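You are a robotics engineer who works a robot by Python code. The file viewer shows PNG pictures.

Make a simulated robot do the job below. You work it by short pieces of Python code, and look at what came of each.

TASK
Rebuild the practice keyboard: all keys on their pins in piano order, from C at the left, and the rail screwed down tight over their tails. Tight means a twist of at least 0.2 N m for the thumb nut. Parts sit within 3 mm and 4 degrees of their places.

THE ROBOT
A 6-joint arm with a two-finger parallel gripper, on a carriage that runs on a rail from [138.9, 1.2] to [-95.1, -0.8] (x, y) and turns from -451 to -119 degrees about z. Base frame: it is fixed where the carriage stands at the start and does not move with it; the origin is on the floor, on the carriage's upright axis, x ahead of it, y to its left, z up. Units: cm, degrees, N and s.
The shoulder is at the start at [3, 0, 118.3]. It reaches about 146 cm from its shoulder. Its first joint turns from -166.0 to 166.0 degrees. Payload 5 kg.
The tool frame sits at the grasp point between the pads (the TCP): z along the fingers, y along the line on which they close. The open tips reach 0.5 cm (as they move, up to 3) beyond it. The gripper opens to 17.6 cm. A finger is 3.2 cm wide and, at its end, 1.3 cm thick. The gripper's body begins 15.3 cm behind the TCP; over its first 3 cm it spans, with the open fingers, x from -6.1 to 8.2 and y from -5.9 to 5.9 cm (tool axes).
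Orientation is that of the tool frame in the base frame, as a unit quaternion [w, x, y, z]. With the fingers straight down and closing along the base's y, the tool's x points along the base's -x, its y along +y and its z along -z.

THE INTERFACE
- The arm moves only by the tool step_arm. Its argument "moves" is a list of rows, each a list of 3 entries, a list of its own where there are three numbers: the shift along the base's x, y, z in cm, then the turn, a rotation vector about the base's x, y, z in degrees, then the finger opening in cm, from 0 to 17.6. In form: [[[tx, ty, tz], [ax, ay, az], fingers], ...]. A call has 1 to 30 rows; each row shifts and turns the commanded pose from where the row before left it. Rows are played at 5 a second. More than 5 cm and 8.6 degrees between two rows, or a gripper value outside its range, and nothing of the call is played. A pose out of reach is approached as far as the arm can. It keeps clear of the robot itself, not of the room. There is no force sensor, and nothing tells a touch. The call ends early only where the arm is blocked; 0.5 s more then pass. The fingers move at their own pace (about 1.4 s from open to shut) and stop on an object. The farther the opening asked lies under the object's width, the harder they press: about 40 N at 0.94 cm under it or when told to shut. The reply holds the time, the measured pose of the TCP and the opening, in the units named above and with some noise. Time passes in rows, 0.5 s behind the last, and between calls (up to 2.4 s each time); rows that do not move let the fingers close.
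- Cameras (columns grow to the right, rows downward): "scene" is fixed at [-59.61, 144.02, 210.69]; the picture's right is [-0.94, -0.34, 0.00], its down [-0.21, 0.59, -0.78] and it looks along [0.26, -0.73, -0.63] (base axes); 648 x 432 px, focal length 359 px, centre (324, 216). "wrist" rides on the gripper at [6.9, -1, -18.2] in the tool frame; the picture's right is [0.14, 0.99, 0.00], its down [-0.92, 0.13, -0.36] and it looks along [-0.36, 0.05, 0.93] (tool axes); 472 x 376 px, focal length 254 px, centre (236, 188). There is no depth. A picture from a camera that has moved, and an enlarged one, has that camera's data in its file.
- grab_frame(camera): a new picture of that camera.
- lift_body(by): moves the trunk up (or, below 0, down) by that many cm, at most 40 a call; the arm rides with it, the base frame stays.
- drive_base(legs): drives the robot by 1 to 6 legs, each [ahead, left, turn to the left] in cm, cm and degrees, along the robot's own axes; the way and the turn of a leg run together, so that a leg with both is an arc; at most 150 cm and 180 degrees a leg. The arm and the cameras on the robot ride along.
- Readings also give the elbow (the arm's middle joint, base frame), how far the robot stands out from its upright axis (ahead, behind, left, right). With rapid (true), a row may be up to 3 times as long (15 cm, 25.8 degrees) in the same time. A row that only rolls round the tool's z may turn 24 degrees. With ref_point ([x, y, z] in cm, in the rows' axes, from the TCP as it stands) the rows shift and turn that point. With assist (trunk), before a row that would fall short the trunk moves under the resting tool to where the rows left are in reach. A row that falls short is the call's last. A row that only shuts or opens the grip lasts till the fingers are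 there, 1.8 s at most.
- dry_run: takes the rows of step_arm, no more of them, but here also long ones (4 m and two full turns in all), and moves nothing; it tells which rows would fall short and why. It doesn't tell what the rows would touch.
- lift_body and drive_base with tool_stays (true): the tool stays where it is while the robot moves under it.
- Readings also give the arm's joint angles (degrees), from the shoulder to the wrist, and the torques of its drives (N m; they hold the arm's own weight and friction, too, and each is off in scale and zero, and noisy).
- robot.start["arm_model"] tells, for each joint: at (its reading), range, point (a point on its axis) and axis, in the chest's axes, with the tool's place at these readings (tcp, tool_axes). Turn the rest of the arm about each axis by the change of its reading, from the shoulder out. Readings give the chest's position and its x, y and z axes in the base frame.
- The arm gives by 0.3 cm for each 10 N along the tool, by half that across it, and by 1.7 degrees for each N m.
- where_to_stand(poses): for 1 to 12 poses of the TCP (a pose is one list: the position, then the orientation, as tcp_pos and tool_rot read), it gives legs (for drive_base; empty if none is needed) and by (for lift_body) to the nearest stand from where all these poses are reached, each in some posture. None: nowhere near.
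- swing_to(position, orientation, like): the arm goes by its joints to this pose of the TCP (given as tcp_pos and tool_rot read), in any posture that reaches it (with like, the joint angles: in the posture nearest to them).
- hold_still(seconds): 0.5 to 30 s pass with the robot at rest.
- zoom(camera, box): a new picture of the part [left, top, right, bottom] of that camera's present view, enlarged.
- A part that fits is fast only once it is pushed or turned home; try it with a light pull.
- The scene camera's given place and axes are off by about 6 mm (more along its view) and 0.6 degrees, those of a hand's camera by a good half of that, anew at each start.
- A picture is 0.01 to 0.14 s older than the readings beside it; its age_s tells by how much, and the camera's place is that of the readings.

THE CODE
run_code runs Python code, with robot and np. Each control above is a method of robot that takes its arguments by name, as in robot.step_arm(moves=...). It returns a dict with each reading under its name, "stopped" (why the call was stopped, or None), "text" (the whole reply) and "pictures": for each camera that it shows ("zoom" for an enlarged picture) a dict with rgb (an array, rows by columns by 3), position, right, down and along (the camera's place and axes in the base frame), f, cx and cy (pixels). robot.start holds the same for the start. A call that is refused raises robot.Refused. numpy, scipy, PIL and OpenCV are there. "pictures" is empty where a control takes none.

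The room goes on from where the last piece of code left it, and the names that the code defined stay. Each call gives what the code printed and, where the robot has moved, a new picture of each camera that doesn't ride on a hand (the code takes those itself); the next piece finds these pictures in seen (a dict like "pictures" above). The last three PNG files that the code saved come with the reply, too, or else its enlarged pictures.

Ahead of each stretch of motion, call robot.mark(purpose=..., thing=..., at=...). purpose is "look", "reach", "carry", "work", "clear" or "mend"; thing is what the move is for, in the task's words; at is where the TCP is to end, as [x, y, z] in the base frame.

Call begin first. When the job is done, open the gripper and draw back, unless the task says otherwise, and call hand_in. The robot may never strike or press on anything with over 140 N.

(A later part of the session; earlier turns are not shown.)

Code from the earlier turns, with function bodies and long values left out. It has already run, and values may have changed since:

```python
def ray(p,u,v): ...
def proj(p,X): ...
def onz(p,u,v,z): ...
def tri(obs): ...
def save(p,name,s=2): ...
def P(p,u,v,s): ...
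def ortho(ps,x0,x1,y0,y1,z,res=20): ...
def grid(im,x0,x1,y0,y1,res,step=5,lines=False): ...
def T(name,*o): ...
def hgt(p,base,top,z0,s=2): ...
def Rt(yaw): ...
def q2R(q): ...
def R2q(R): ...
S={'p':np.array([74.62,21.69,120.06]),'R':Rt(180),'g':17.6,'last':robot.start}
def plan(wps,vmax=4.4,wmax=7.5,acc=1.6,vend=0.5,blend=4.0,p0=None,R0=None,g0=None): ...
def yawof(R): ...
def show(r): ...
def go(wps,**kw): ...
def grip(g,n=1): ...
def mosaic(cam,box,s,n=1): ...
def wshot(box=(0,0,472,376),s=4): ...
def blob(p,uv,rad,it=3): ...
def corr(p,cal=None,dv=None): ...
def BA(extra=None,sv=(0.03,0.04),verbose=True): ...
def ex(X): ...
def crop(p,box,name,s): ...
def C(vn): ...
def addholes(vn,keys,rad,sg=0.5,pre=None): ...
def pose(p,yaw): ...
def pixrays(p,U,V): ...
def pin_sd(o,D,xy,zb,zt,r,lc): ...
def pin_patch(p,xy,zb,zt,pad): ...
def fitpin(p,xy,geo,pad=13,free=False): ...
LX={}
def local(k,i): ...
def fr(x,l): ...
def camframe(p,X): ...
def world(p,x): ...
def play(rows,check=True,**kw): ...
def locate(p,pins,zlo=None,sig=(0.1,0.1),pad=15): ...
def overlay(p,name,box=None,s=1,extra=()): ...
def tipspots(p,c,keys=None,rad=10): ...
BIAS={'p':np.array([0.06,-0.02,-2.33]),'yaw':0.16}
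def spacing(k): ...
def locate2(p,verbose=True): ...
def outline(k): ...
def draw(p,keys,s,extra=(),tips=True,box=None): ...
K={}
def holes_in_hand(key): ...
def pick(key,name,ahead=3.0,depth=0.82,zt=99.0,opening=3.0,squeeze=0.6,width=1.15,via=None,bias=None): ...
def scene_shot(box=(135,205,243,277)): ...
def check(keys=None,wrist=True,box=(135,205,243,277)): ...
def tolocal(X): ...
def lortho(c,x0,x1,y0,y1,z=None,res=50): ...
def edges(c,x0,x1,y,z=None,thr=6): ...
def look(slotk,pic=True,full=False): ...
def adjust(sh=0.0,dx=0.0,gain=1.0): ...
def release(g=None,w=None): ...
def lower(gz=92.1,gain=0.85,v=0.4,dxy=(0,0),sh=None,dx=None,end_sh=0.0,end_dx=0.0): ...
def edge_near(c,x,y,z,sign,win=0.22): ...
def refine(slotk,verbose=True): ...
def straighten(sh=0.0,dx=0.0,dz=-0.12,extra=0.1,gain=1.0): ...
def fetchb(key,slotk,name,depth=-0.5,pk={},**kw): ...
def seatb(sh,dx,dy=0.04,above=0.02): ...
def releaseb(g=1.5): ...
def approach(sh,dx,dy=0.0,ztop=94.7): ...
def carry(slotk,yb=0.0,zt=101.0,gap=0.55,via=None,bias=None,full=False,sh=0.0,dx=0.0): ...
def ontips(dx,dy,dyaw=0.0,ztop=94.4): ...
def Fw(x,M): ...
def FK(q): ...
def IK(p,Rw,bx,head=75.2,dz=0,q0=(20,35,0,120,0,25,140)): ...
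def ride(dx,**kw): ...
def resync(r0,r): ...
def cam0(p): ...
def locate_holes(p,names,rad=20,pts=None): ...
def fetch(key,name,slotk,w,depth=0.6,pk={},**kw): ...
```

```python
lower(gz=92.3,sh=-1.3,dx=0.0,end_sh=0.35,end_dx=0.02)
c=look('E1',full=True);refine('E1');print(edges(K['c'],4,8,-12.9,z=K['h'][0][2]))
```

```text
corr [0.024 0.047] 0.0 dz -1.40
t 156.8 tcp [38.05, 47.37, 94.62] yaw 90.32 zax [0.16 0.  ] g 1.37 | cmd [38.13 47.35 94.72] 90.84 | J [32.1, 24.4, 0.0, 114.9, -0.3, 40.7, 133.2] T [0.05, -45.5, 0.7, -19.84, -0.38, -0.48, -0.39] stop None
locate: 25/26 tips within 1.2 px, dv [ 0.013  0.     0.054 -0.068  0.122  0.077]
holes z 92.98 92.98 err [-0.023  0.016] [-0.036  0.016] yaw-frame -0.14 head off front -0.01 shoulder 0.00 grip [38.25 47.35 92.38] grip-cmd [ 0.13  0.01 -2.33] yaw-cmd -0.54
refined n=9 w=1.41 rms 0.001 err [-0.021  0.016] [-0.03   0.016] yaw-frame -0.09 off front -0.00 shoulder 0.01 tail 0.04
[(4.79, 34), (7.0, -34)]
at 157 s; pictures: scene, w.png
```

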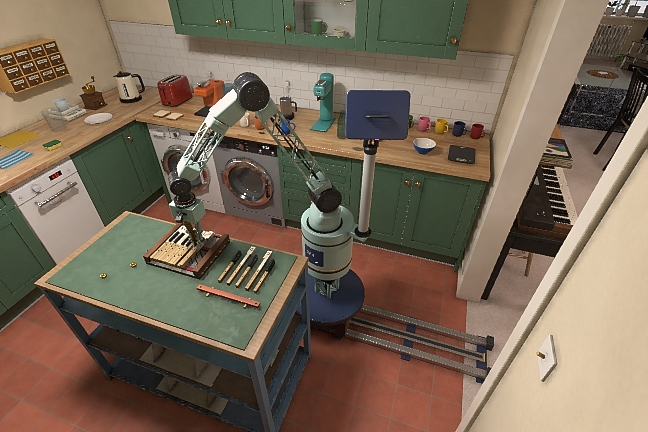

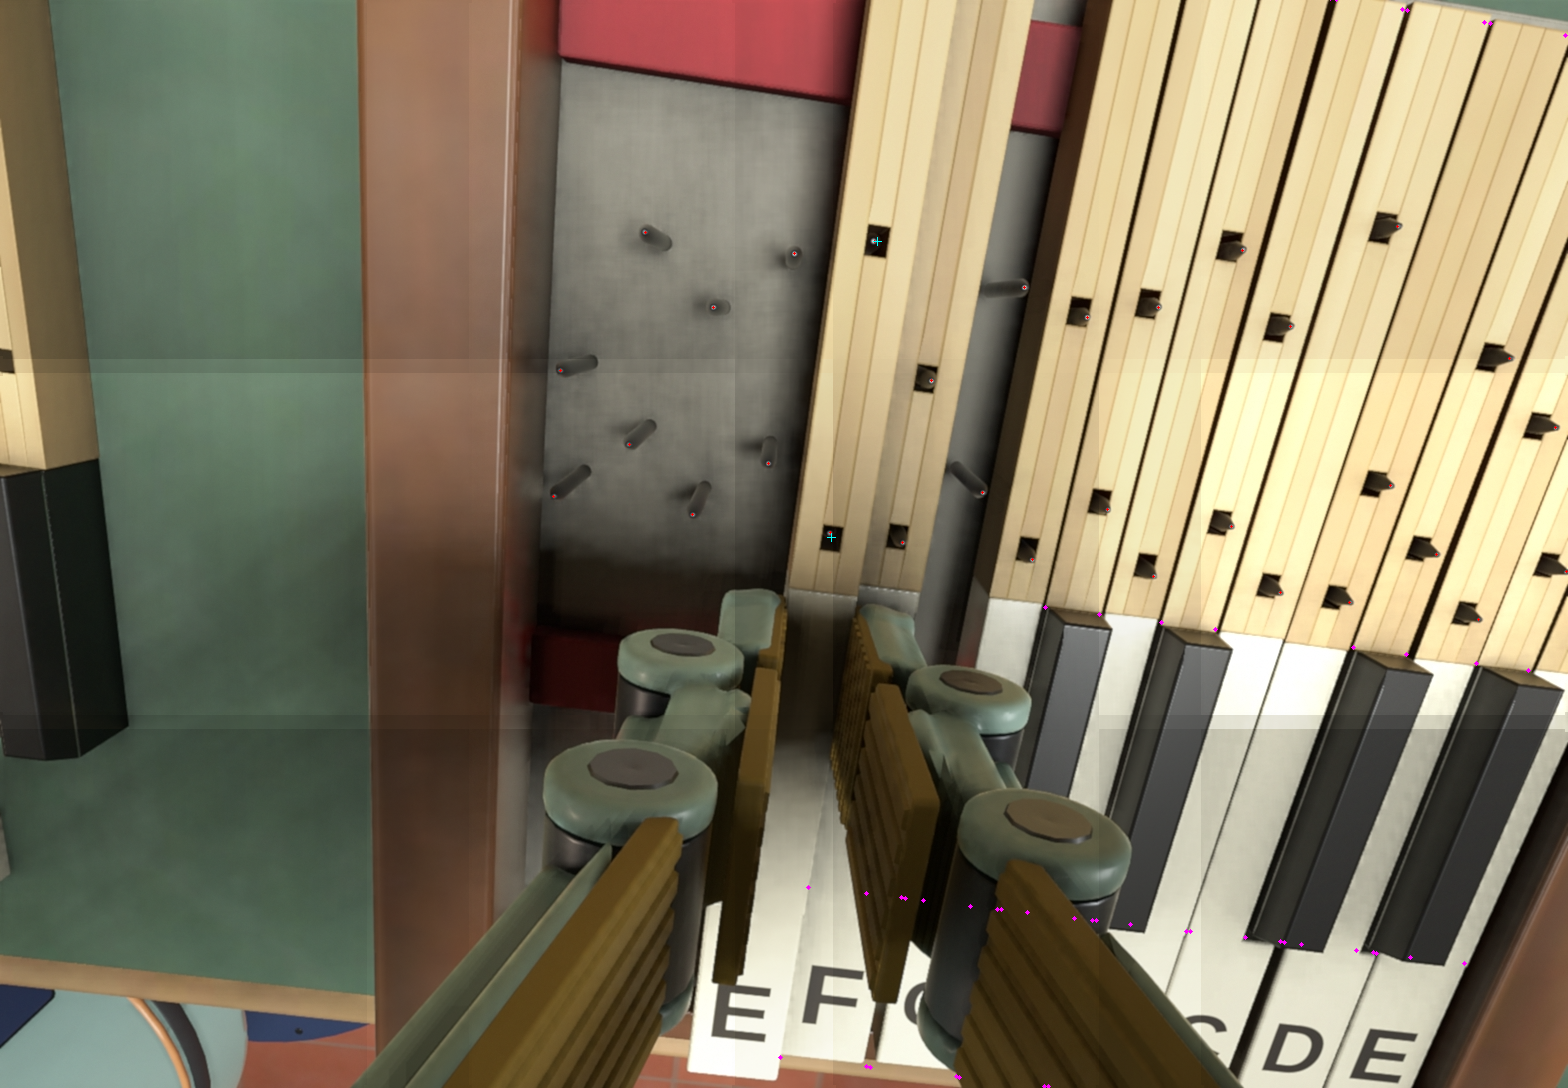

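```python
release();check()
for y in(-13.0,-9.2,-2,2,8): print(y,edges(K['c2'],4,10.5,y,thr=20))
print('cheek',[edges(K['c2'],-3.5,0.5,y,z=92.79,thr=8) for y in(-12,0,8)])
```

```text
t 157.9 tcp [38.01, 47.45, 94.75] yaw 90.73 zax [ 0.24 -0.08] g 1.51 | cmd [38.13 47.35 94.72] 90.84 | J [32.0, 24.4, 0.0, 114.8, -0.3, 40.7, 132.9] T [0.97, -45.52, 1.85, -17.46, -0.51, -0.47, -0.28] stop None
locate: 24/25 tips within 1.2 px, dv [-0.01   0.007 -0.037 -0.06   0.004  0.075]
grip [38.22 47.43 92.4 ] grip-cmd [ 0.09  0.08 -2.31]
-13.0 [(4.81, 48), (7.04, -50), (7.12, 39), (9.32, -75), (9.55, 56)]
-9.2 [(4.46, -23), (4.79, 24), (4.92, -37), (5.67, 87), (7.03, -54), (7.08, 48), (8.59, -53)]
-2 [(4.13, 55), (5.29, -30), (5.62, -32), (9.48, 23), (9.95, 60)]
2 [(5.5, 21), (5.58, 61), (6.05, -23), (6.53, 22), (6.98, -86), (7.05, 71), (7.58, 20), (7.96, -25), (8.46, -42), (9.91, 73), (10.25, -20)]
8 [(5.54, 70), (6.06, 20), (6.5, 20), (6.96, -104), (7.04, 89), (7.54, -25), (8.0, 23), (8.46, -70), (9.87, 78)]
cheek [[(-2.94, -20)], [(-0.38, 16), (-0.33, -18), (-0.25, -11)], [(-0.38, 22), (-0.33, -28), (-0.23, -21), (-0.17, -8), (0.46, 24)]]
at 158 s; pictures: scene, s.png, w.png
```

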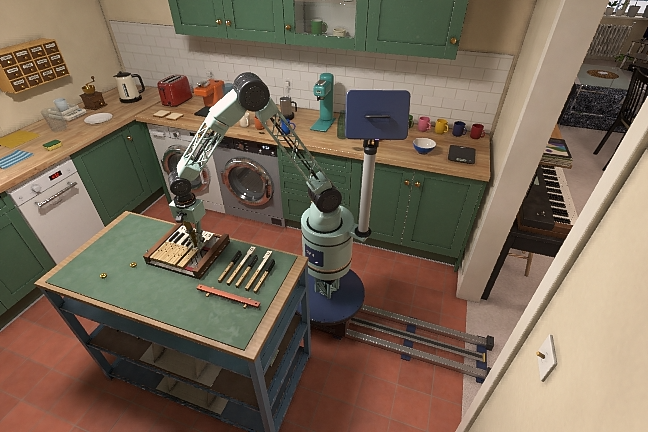

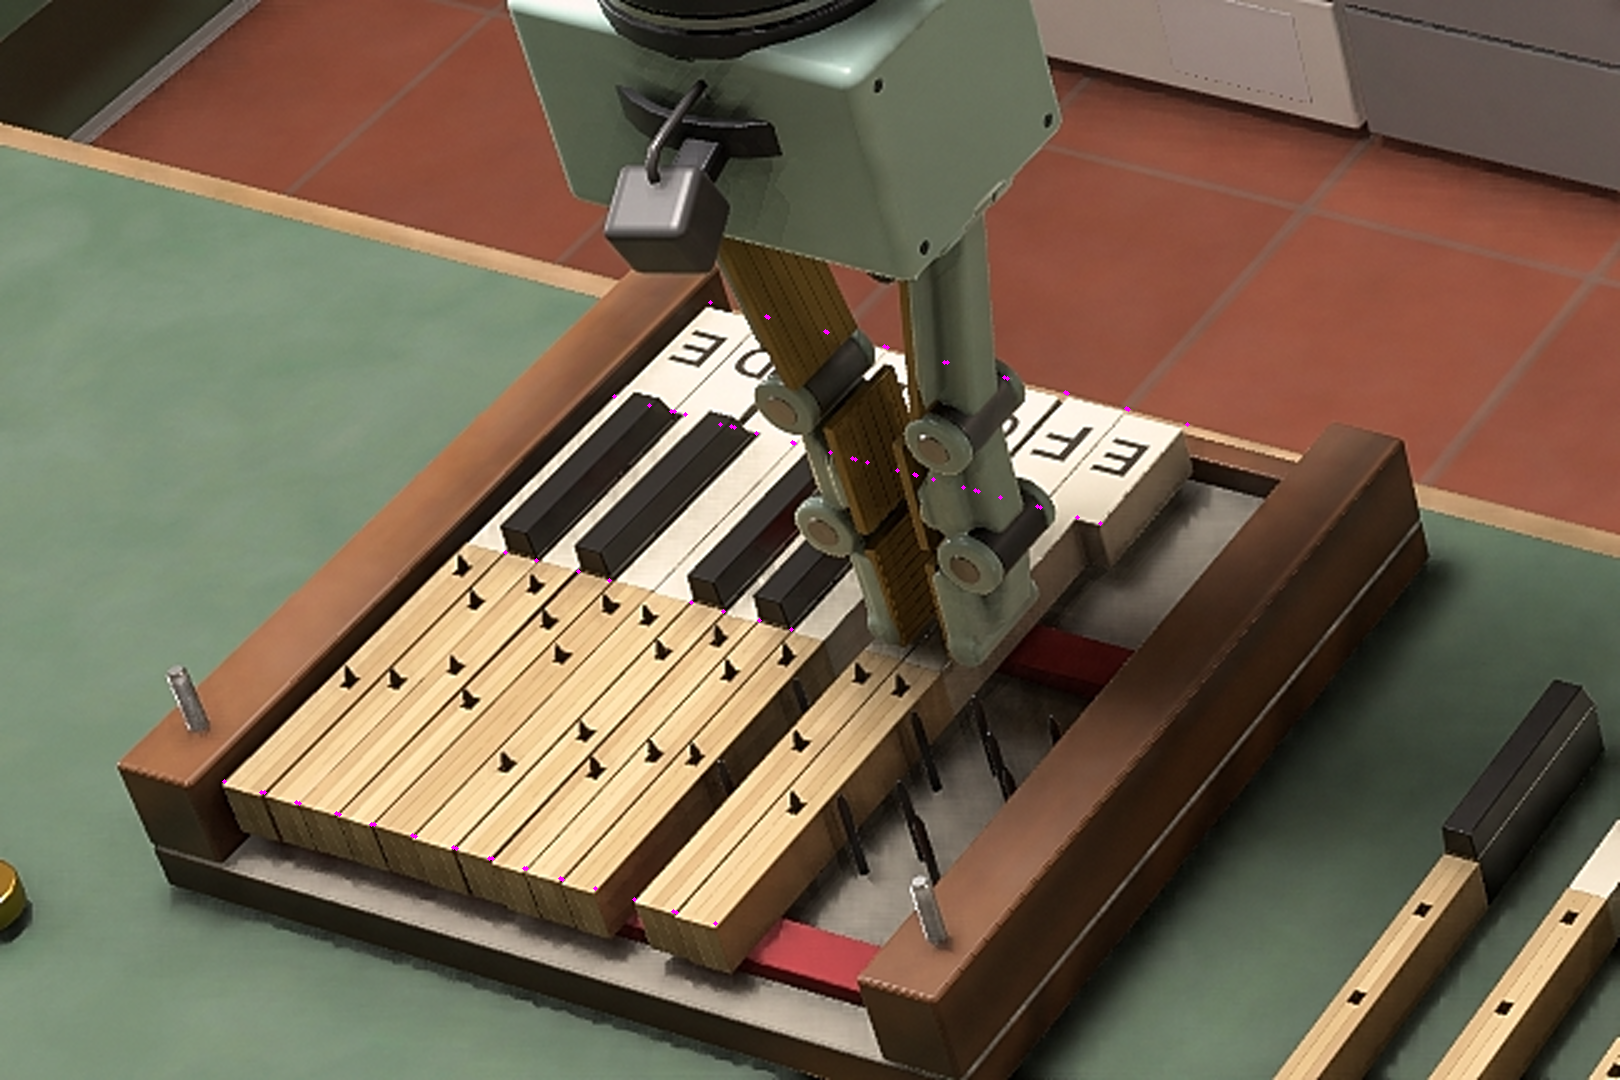

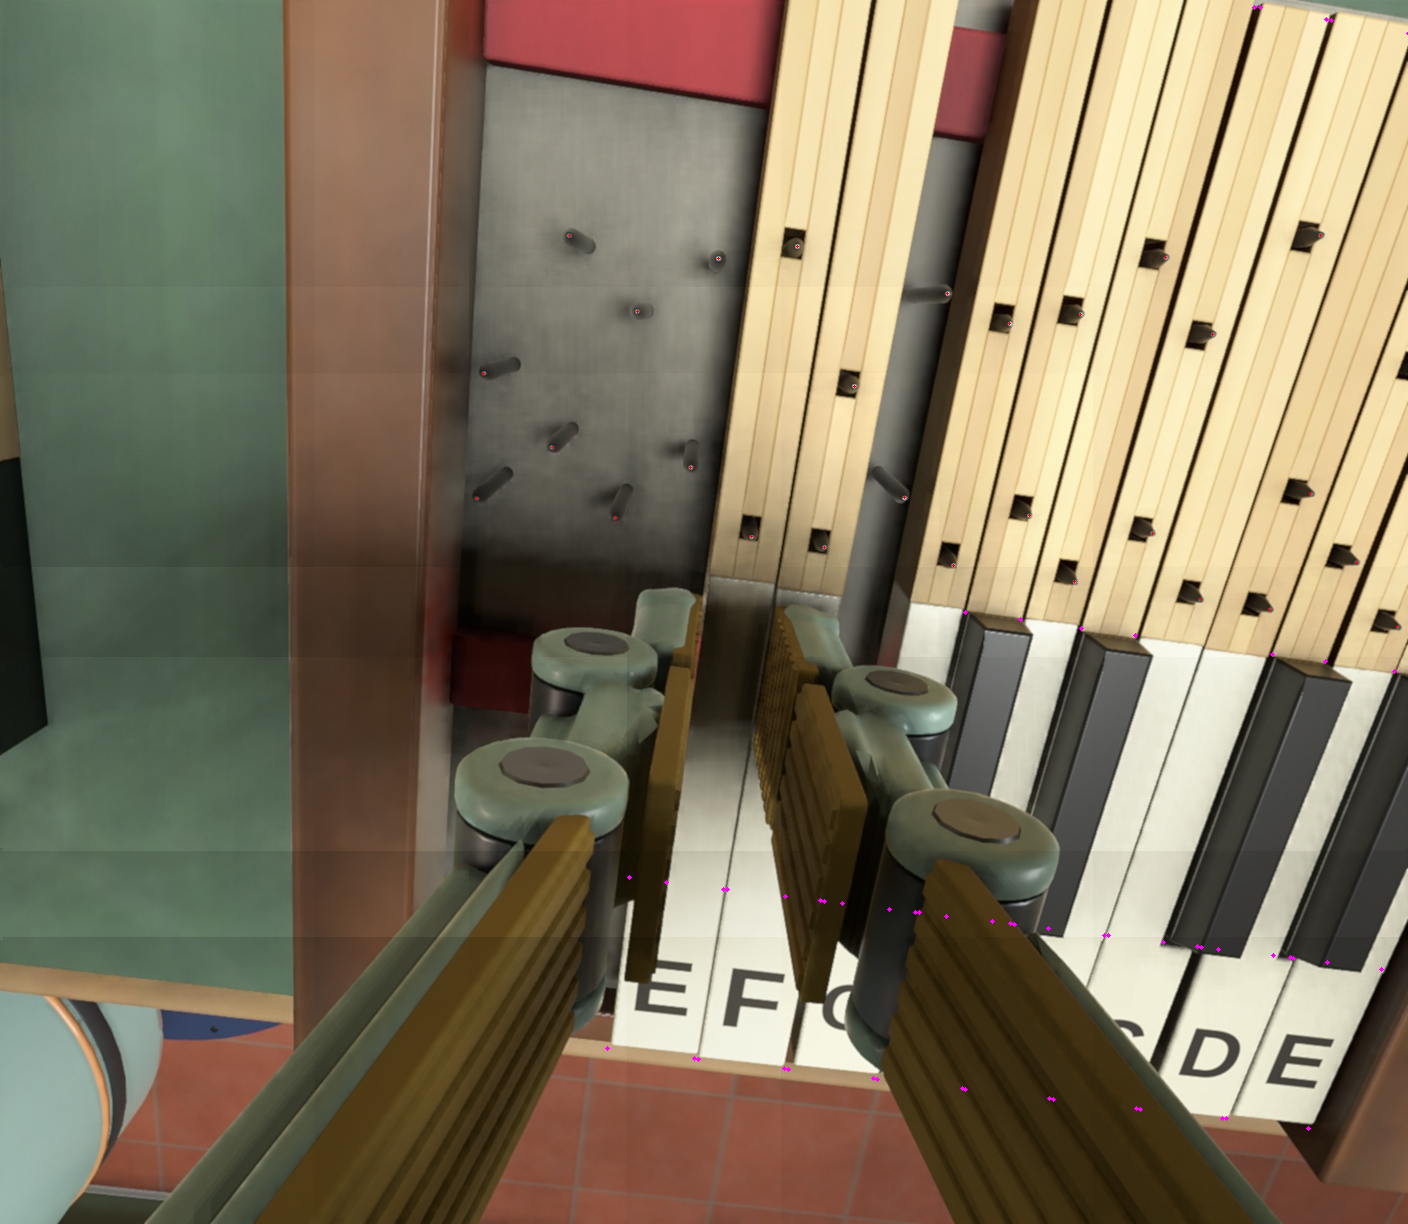

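```python
BIAS['p']=np.array([0.15,0.05,-2.35]);BIAS['yaw']=-0.25
c=fetch('D1','lower D key','D1',1.38,depth=0.5,yb=-0.3,sh=-0.15,dx=0.0,full=True,pk=dict(zt=99.5))
```

```text
t 160.8 tcp [15.12, 46.73, 90.76] yaw 90.48 zax [ 0.49 -0.48] g 3.03 | cmd [15.24 46.69 91.1 ] 90.68 | J [14.2, 18.2, 0.0, 134.1, -1.2, 27.9, 151.6] T [0.26, -34.59, -0.01, -13.57, -0.6, -0.41, -0.33] stop None
t 161.6 tcp [15.13, 46.76, 90.75] yaw 90.48 zax [ 0.57 -0.56] g 1.34 | cmd [15.24 46.69 91.1 ] 90.68 | J [14.2, 18.2, 0.0, 134.1, -1.2, 27.9, 151.6] T [0.7, -35.19, 1.6, -15.97, -0.33, -0.39, -0.27] stop None
D1 scale 1.0018 hole0-grip [-0.027  2.994  0.734] yaw 90.48 moved [-0.05 -0.03 -0.04]
t 164.6 tcp [35.24, 47.47, 96.74] yaw 90.16 zax [ 0.24 -0.24] g 1.34 | cmd [35.3  47.33 96.83] 90.59 | J [30.3, 21.8, 0.0, 116.4, -0.5, 41.8, 135.3] T [0.45, -44.52, 1.37, -19.21, -0.59, -0.42, -0.18] stop None
locate: 19/21 tips within 1.2 px, dv [ 0.05  -0.095  0.037 -0.007  0.012  0.016]
holes z 95.21 95.24 err [-0.081  0.032] [-0.108  0.032] yaw-frame -0.40 head off front -0.01 shoulder 0.02 grip [35.52 47.35 94.45] grip-cmd [ 0.22  0.02 -2.37] yaw-cmd -0.55
refined n=10 w=1.36 rms 0.001 err [-0.077  0.032] [-0.099  0.032] yaw-frame -0.32 off front 0.00 shoulder 0.03 tail 0.13
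[(2.41, 40), (4.63, -64)]
at 165 s; pictures: scene, w.png
```

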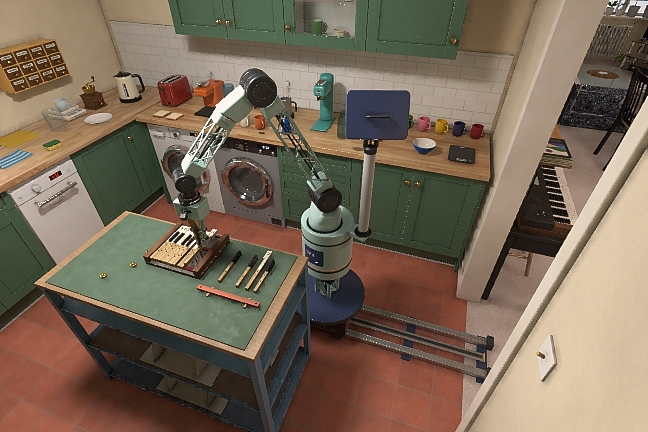

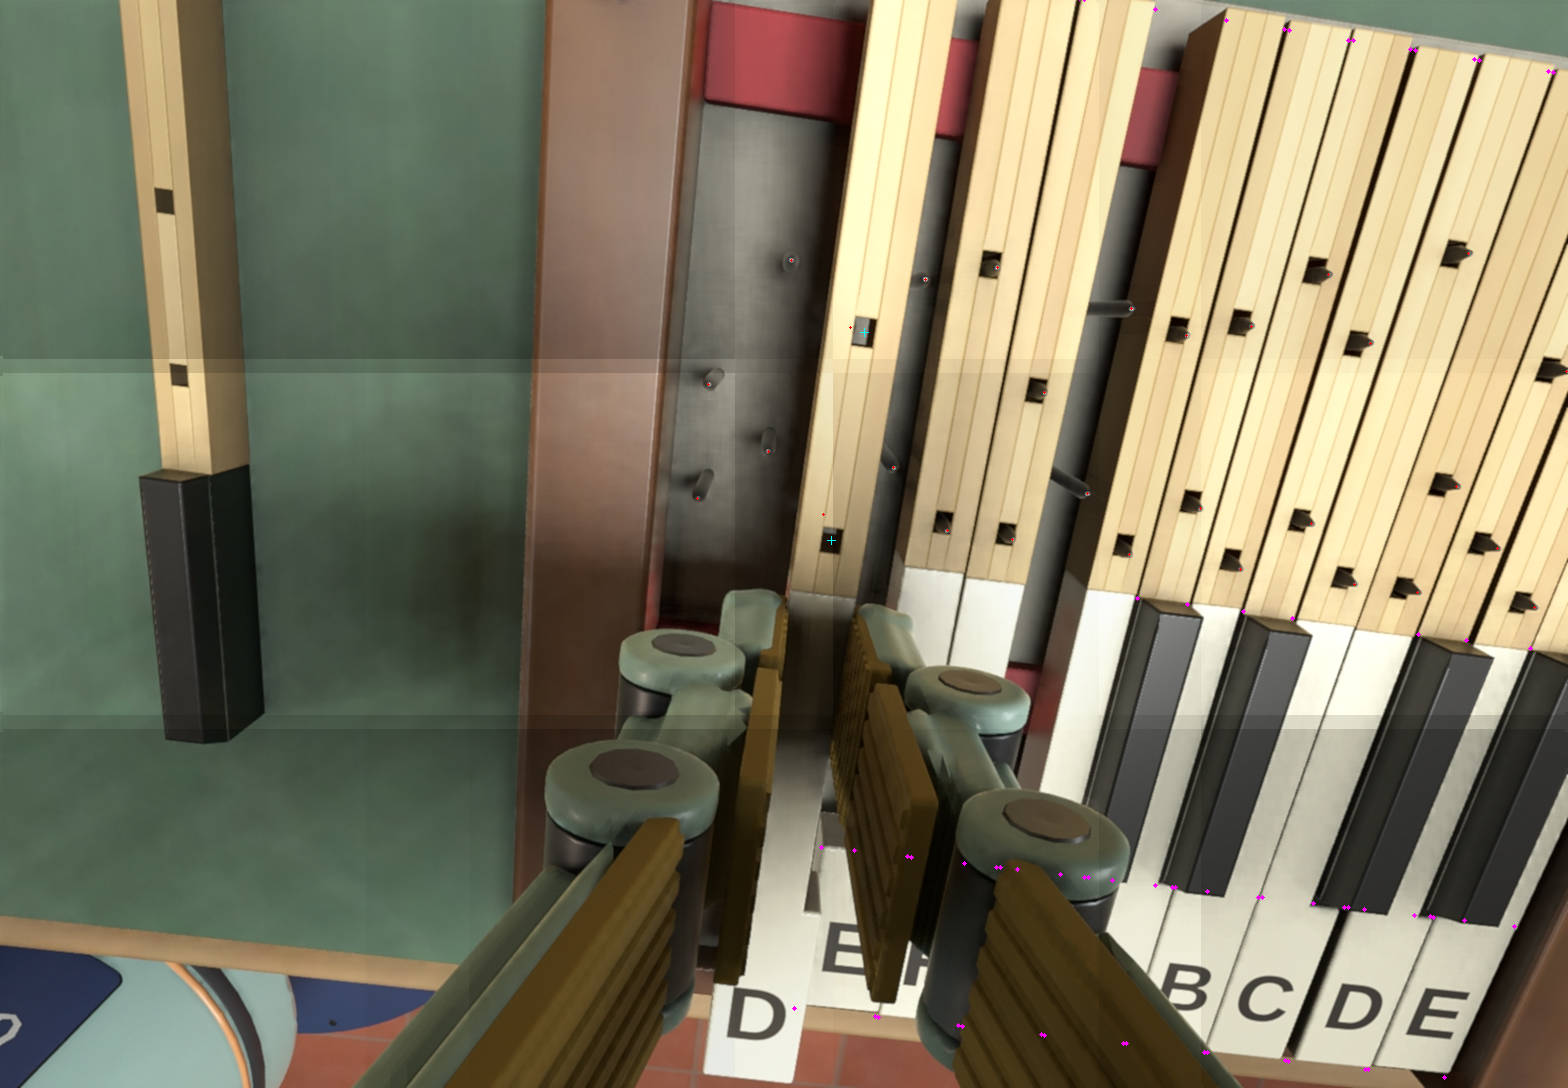

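```python
lower(gz=92.2,gain=0.55,sh=-0.1,dx=0.0,end_sh=0.15,end_dx=0.01)
c=look('D1',full=True);refine('D1');print(edges(K['c'],1,6,-12.9,z=K['h'][0][2]))
```

```text
corr [-0.029  0.017] 0.22 dz -2.25
t 166.7 tcp [35.22, 47.49, 94.44] yaw 90.81 zax [ 0.24 -0.24] g 1.34 | cmd [35.3  47.35 94.57] 91.07 | J [30.2, 23.2, 0.0, 117.5, -0.5, 39.2, 134.8] T [0.36, -46.41, -0.14, -18.31, -0.74, -0.52, -0.3] stop None
locate: 22/22 tips within 1.2 px, dv [ 0.026 -0.013  0.044 -0.06   0.012  0.023]
holes z 92.92 92.95 err [ 0.001 -0.062] [ 0.013 -0.061] yaw-frame 0.17 head off front 0.04 shoulder 0.02 grip [35.47 47.45 92.16] grip-cmd [ 0.17  0.1  -2.41] yaw-cmd -0.45
refined n=10 w=1.36 rms 0.001 err [ 0.005 -0.062] [ 0.017 -0.061] yaw-frame 0.17 off front 0.04 shoulder 0.02 tail -0.04
[(1.17, 35), (2.41, -10), (2.46, 37), (3.17, -6), (4.67, -37), (5.59, -7)]
at 167 s; pictures: scene, w.png
```

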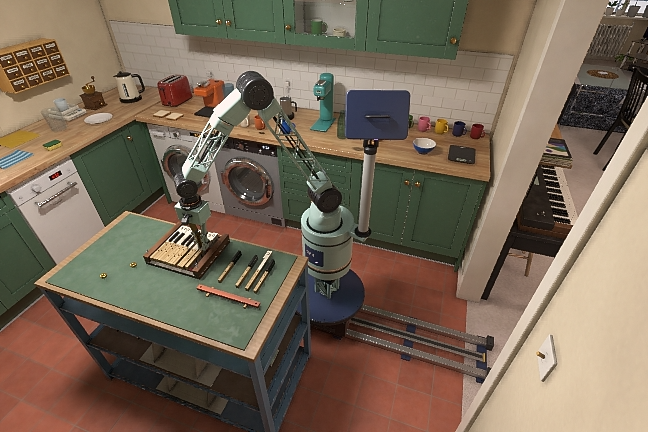

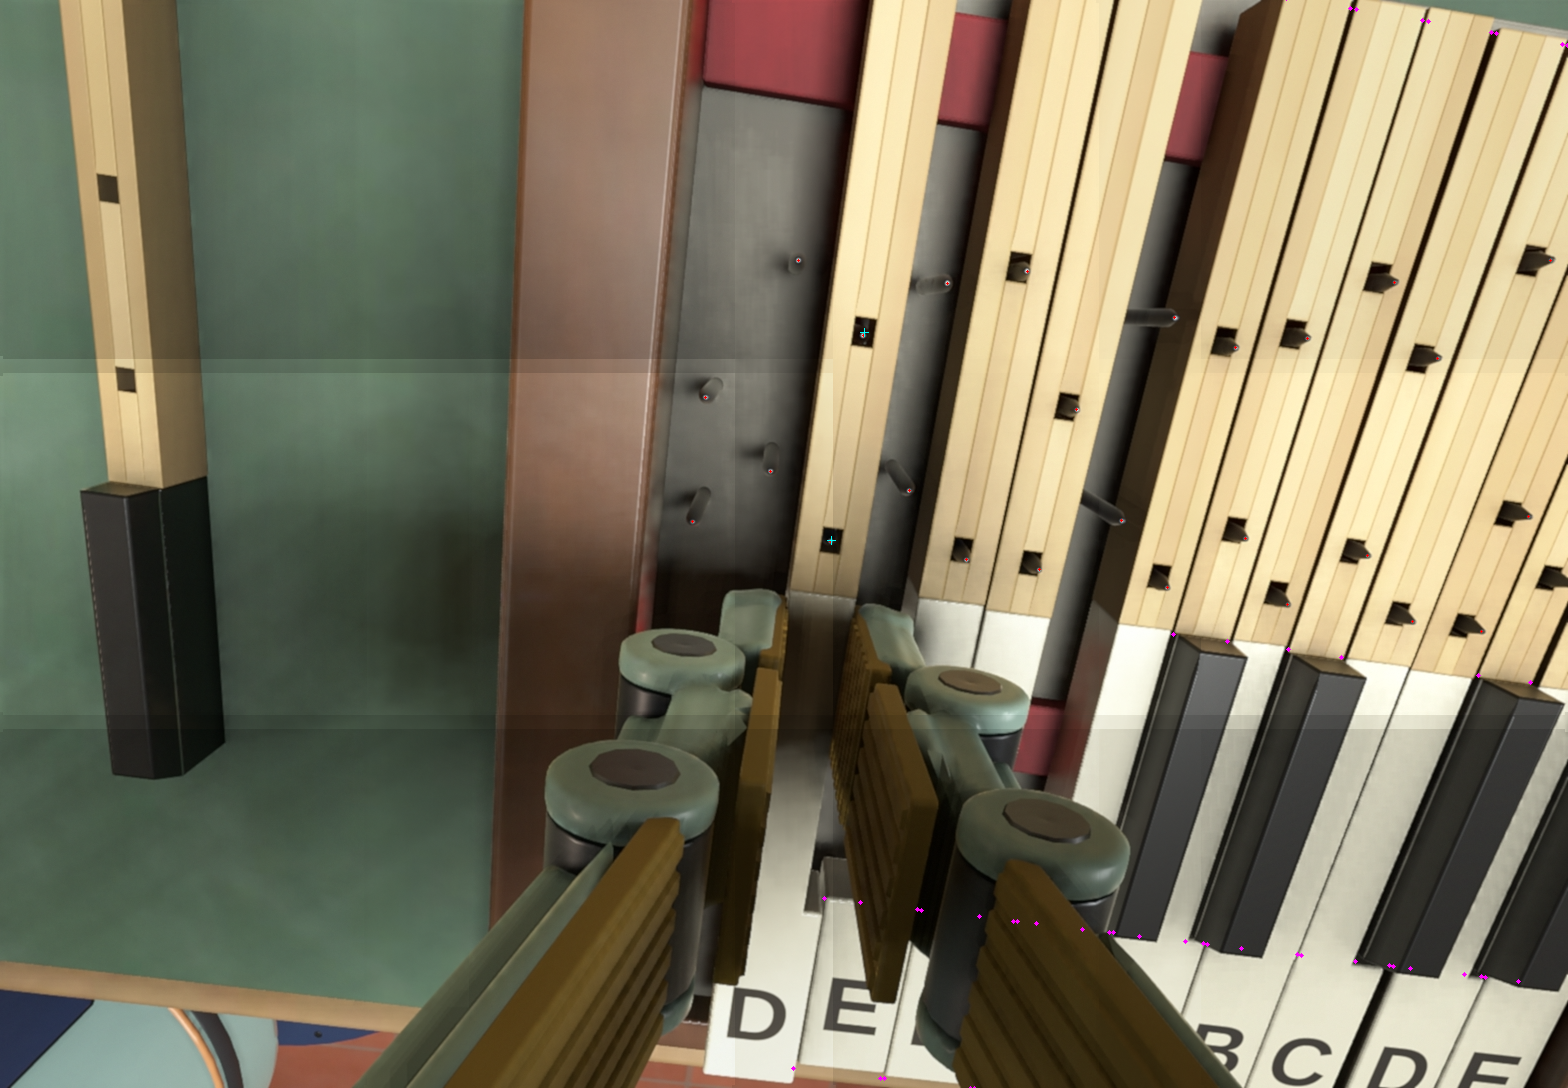

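```python
release(w=1.36);check()
for y in(-13.0,-9.2,-2,2,8): print(y,edges(K['c2'],1,7.5,y,thr=20))
print('cheek',[edges(K['c2'],-3.5,0.5,y,z=92.79,thr=8) for y in(0,8)])
```

```text
t 167.7 tcp [35.18, 47.47, 94.44] yaw 90.81 zax [ 0.24 -0.24] g 1.46 | cmd [35.3  47.35 94.57] 91.07 | J [30.2, 23.2, 0.0, 117.5, -0.5, 39.1, 134.8] T [1.56, -44.34, 1.83, -17.56, -0.55, -0.47, -0.35] stop None
locate: 21/21 tips within 1.2 px, dv [ 0.027 -0.016  0.041 -0.038 -0.017  0.021]
grip [35.43 47.42 92.16] grip-cmd [ 0.13  0.08 -2.41]
-13.0 [(2.48, 40), (4.71, -71), (4.97, 54), (7.21, -80), (7.3, 54)]
-9.2 [(2.17, -20), (2.92, 89), (4.69, -51), (4.92, 64), (5.75, -53)]
-2 [(1.39, 48), (2.52, -32), (2.87, -33), (7.08, -84), (7.16, 75)]
2 [(2.83, 71), (3.71, -25), (4.2, -35), (5.62, 72), (6.11, -23), (6.58, 23), (7.04, -88), (7.09, 69)]
8 [(2.8, 86), (3.27, -20), (3.69, -25), (4.17, -56), (5.54, 74), (6.5, 20), (6.96, -90), (7.01, 75)]
cheek [[(-2.94, 15), (-2.81, 11), (-0.37, 19), (-0.31, -25), (-0.23, -15), (-0.15, 11)], [(-2.94, -8), (-2.81, 16), (-0.38, 12), (-0.33, -27), (-0.23, -24), (0.06, -9), (0.12, 19)]]
at 168 s; pictures: scene, s.png, w.png
```

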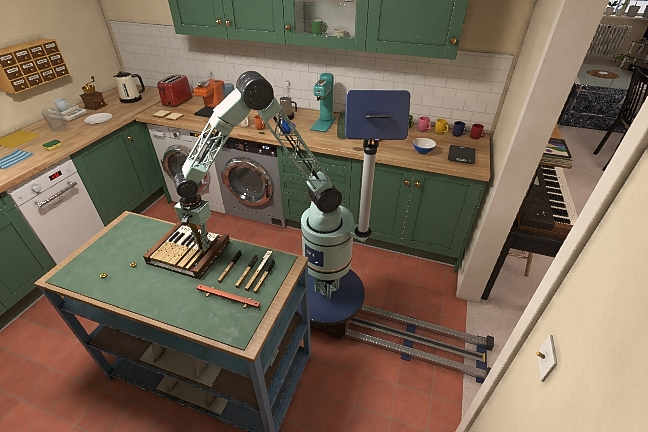

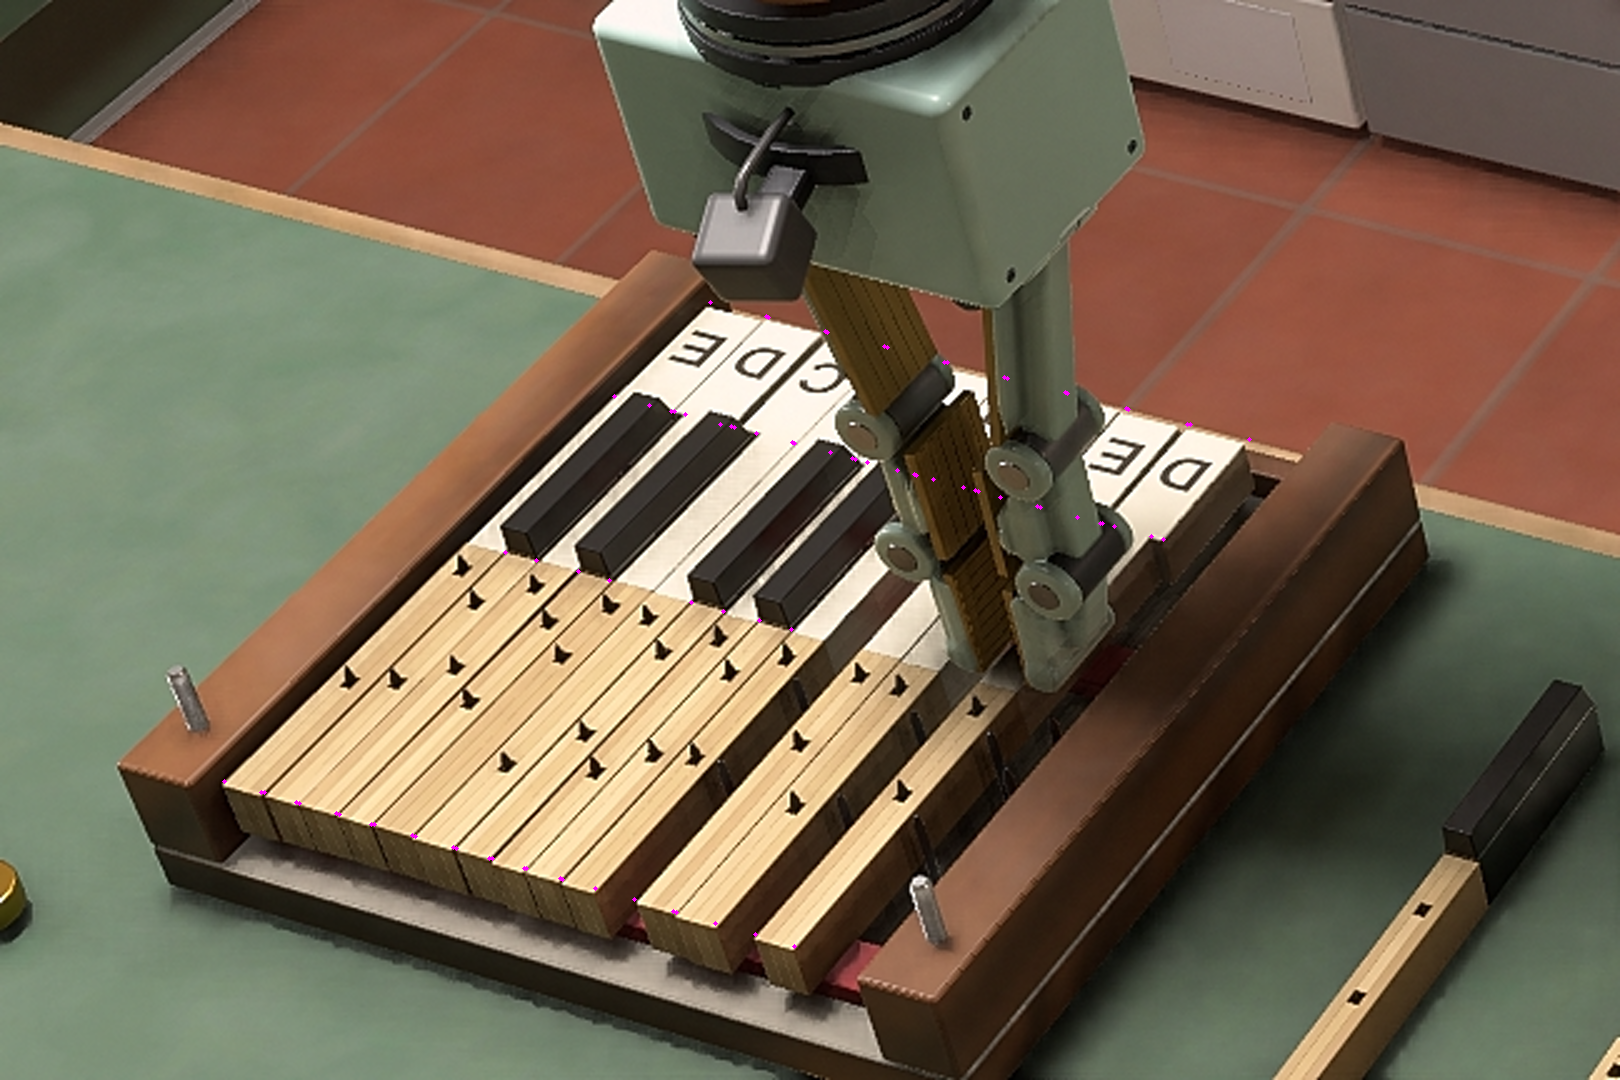

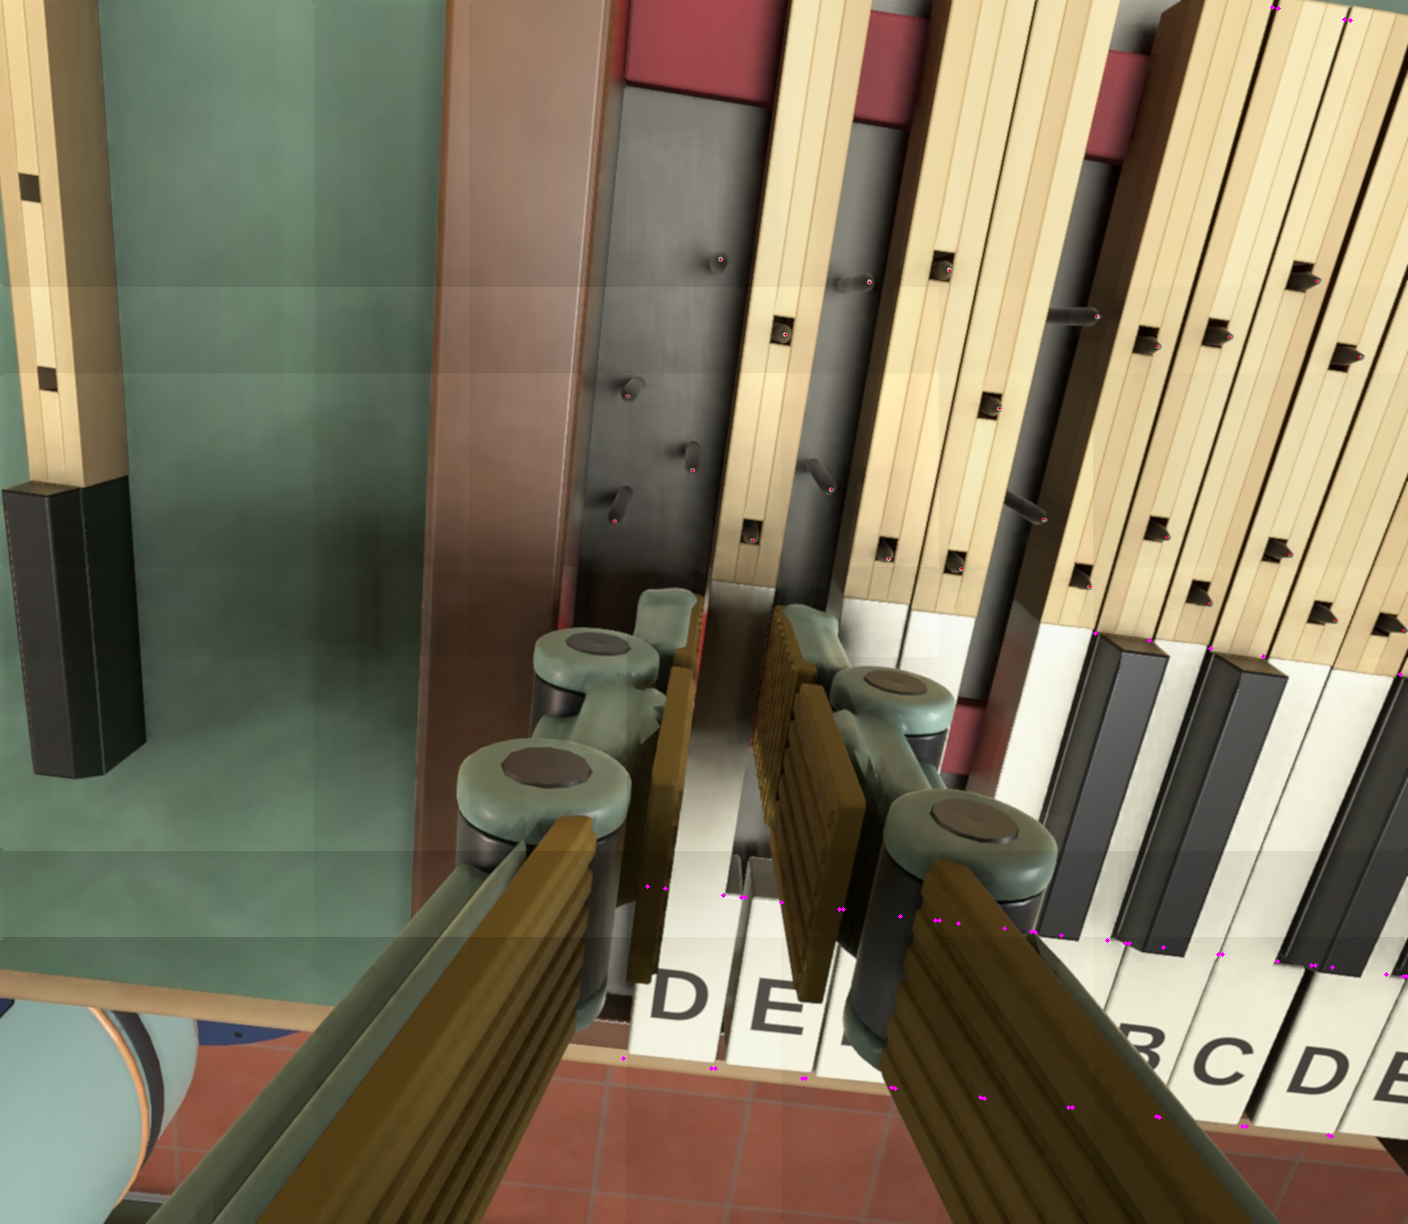

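```python
c=fetch('C1','low C key','C1',1.38,depth=0.42,yb=-0.5,sh=0.0,dx=0.0,full=True,pk=dict(zt=99.5),bias=np.array([0.18,0.06,-2.38]))
```

```text
t 170.7 tcp [6.1, 46.71, 91.07] yaw 90.65 zax [ 0.41 -0.24] g 2.96 | cmd [ 6.03 46.61 91.18] 90.71 | J [4.5, 15.6, 0.0, 138.3, -1.0, 26.2, 161.2] T [1.63, -33.2, 2.32, -14.32, -0.73, -0.54, -0.27] stop None
t 171.5 tcp [6.11, 46.69, 91.1] yaw 90.65 zax [ 0.33 -0.16] g 1.39 | cmd [ 6.03 46.61 91.18] 90.71 | J [4.5, 15.6, 0.0, 138.3, -1.0, 26.1, 161.2] T [-0.77, -32.18, 0.46, -13.52, -0.64, -0.27, -0.41] stop None
C1 scale 1.0004 hole0-grip [-0.035  2.987  0.419] yaw 90.69 moved [ 0.13  0.   -0.01]
t 174.9 tcp [32.42, 47.27, 96.96] yaw 90.65 zax [ 0.33 -0.16] g 1.39 | cmd [32.5  47.3  97.17] 90.94 | J [28.3, 20.2, 0.0, 118.6, -0.7, 41.0, 137.0] T [0.61, -41.41, 0.68, -19.04, -0.59, -0.28, -0.36] stop None
locate: 14/18 tips within 1.2 px, dv [ 0.033  0.083  0.067 -0.002  0.029  0.132]
holes z 95.17 95.17 err [ 0.051 -0.019] [ 0.062 -0.019] yaw-frame 0.26 head off front 0.01 shoulder -0.01 grip [32.64 47.38 94.75] grip-cmd [ 0.14  0.08 -2.42] yaw-cmd -0.24
refined n=9 w=1.41 rms 0.001 err [ 0.048 -0.019] [ 0.057 -0.019] yaw-frame 0.21 off front 0.00 shoulder -0.02 tail -0.09
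[(0.06, 42), (2.28, -63)]
at 175 s; pictures: scene, w.png
```

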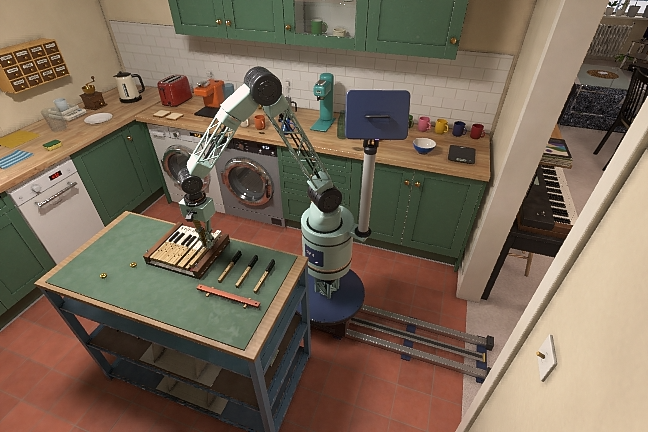

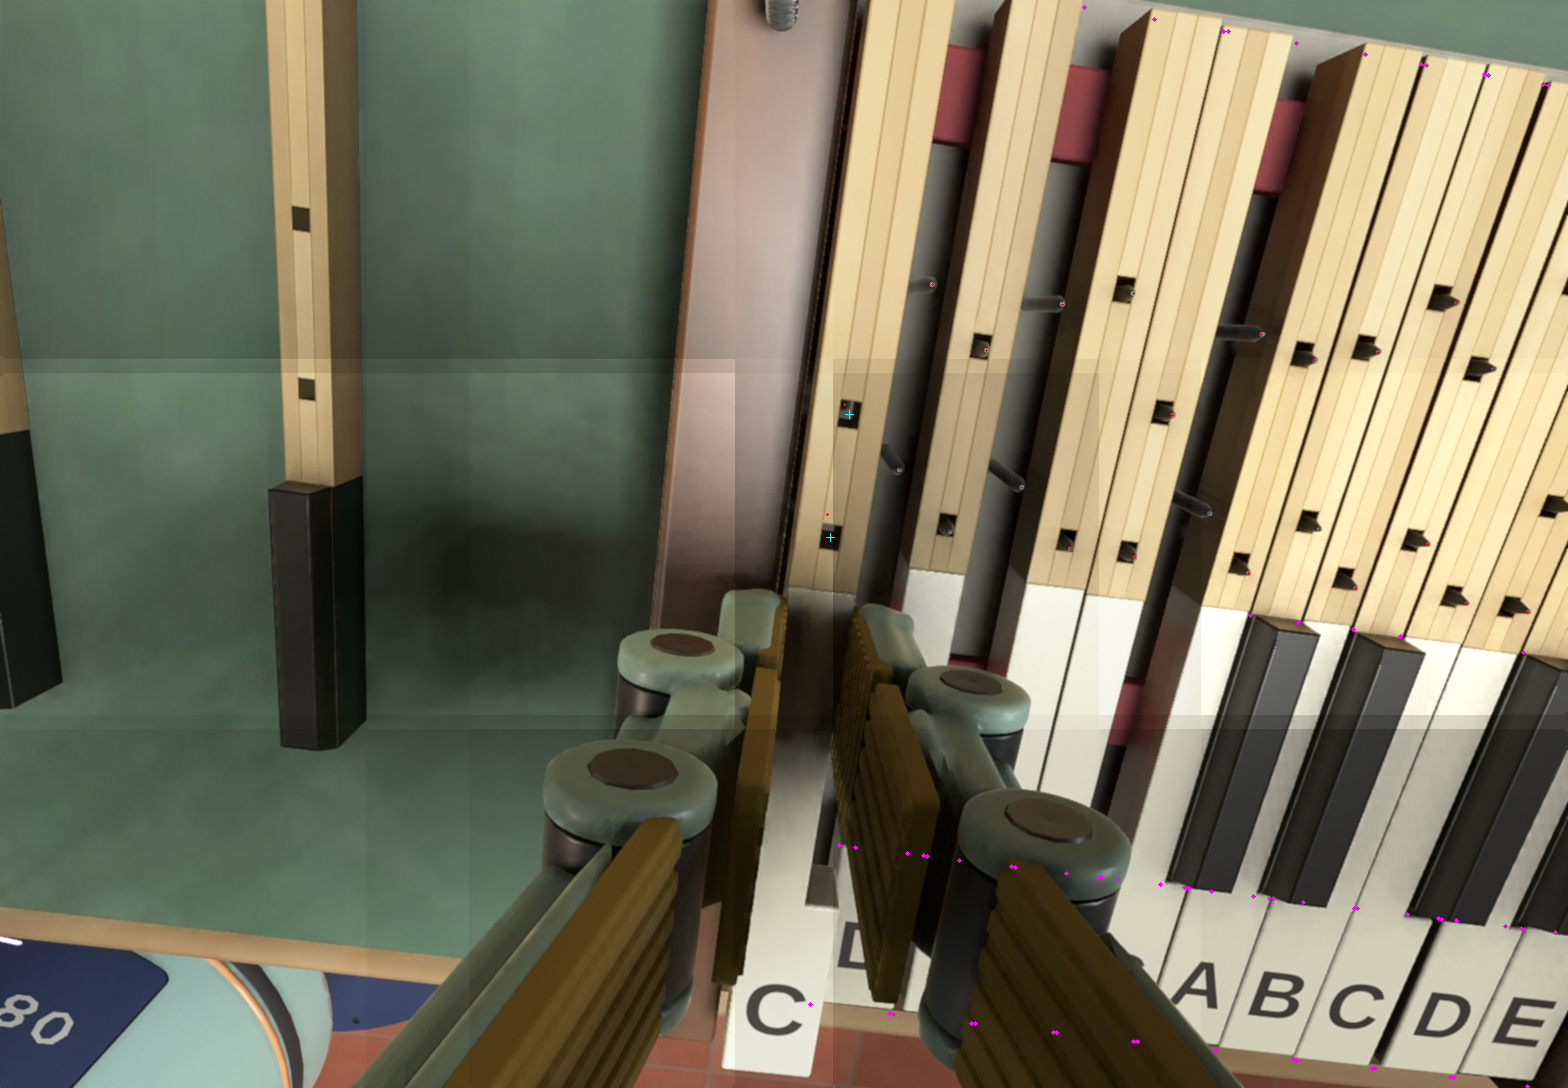

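```python
lower(gz=93.1,gain=0.8,sh=0.15,dx=0.0,end_sh=0.15,end_dx=0.0)
c=look('C1',full=True);refine('C1');print(edges(K['c'],-1,4,-12.9,z=K['h'][0][2]))
```

```text
corr [ 0.042 -0.015] 0.0 dz -1.65
t 176.7 tcp [32.41, 47.25, 95.6] yaw 90.65 zax [ 0.33 -0.16] g 1.39 | cmd [32.54 47.29 95.52] 90.94 | J [28.4, 21.3, 0.0, 119.4, -0.7, 39.2, 136.9] T [1.77, -41.67, 1.01, -18.94, -0.44, -0.57, -0.43] stop None
locate: 17/17 tips within 1.2 px, dv [ 0.09   0.092 -0.068 -0.038 -0.006 -0.107]
holes z 93.61 93.61 err [-0.053  0.013] [-0.047  0.013] yaw-frame 0.15 head off front 0.09 shoulder 0.08 grip [32.74 47.35 93.2 ] grip-cmd [ 0.2   0.06 -2.32] yaw-cmd -0.35
refined n=10 w=1.41 rms 0.002 err [-0.051  0.013] [-0.046  0.013] yaw-frame 0.14 off front 0.08 shoulder 0.07 tail 0.03
[(-0.28, -13), (-0.19, 31), (0.07, -12), (0.15, 55), (0.41, -12), (2.37, -59), (2.85, -9)]
at 177 s; pictures: scene, w.png
```

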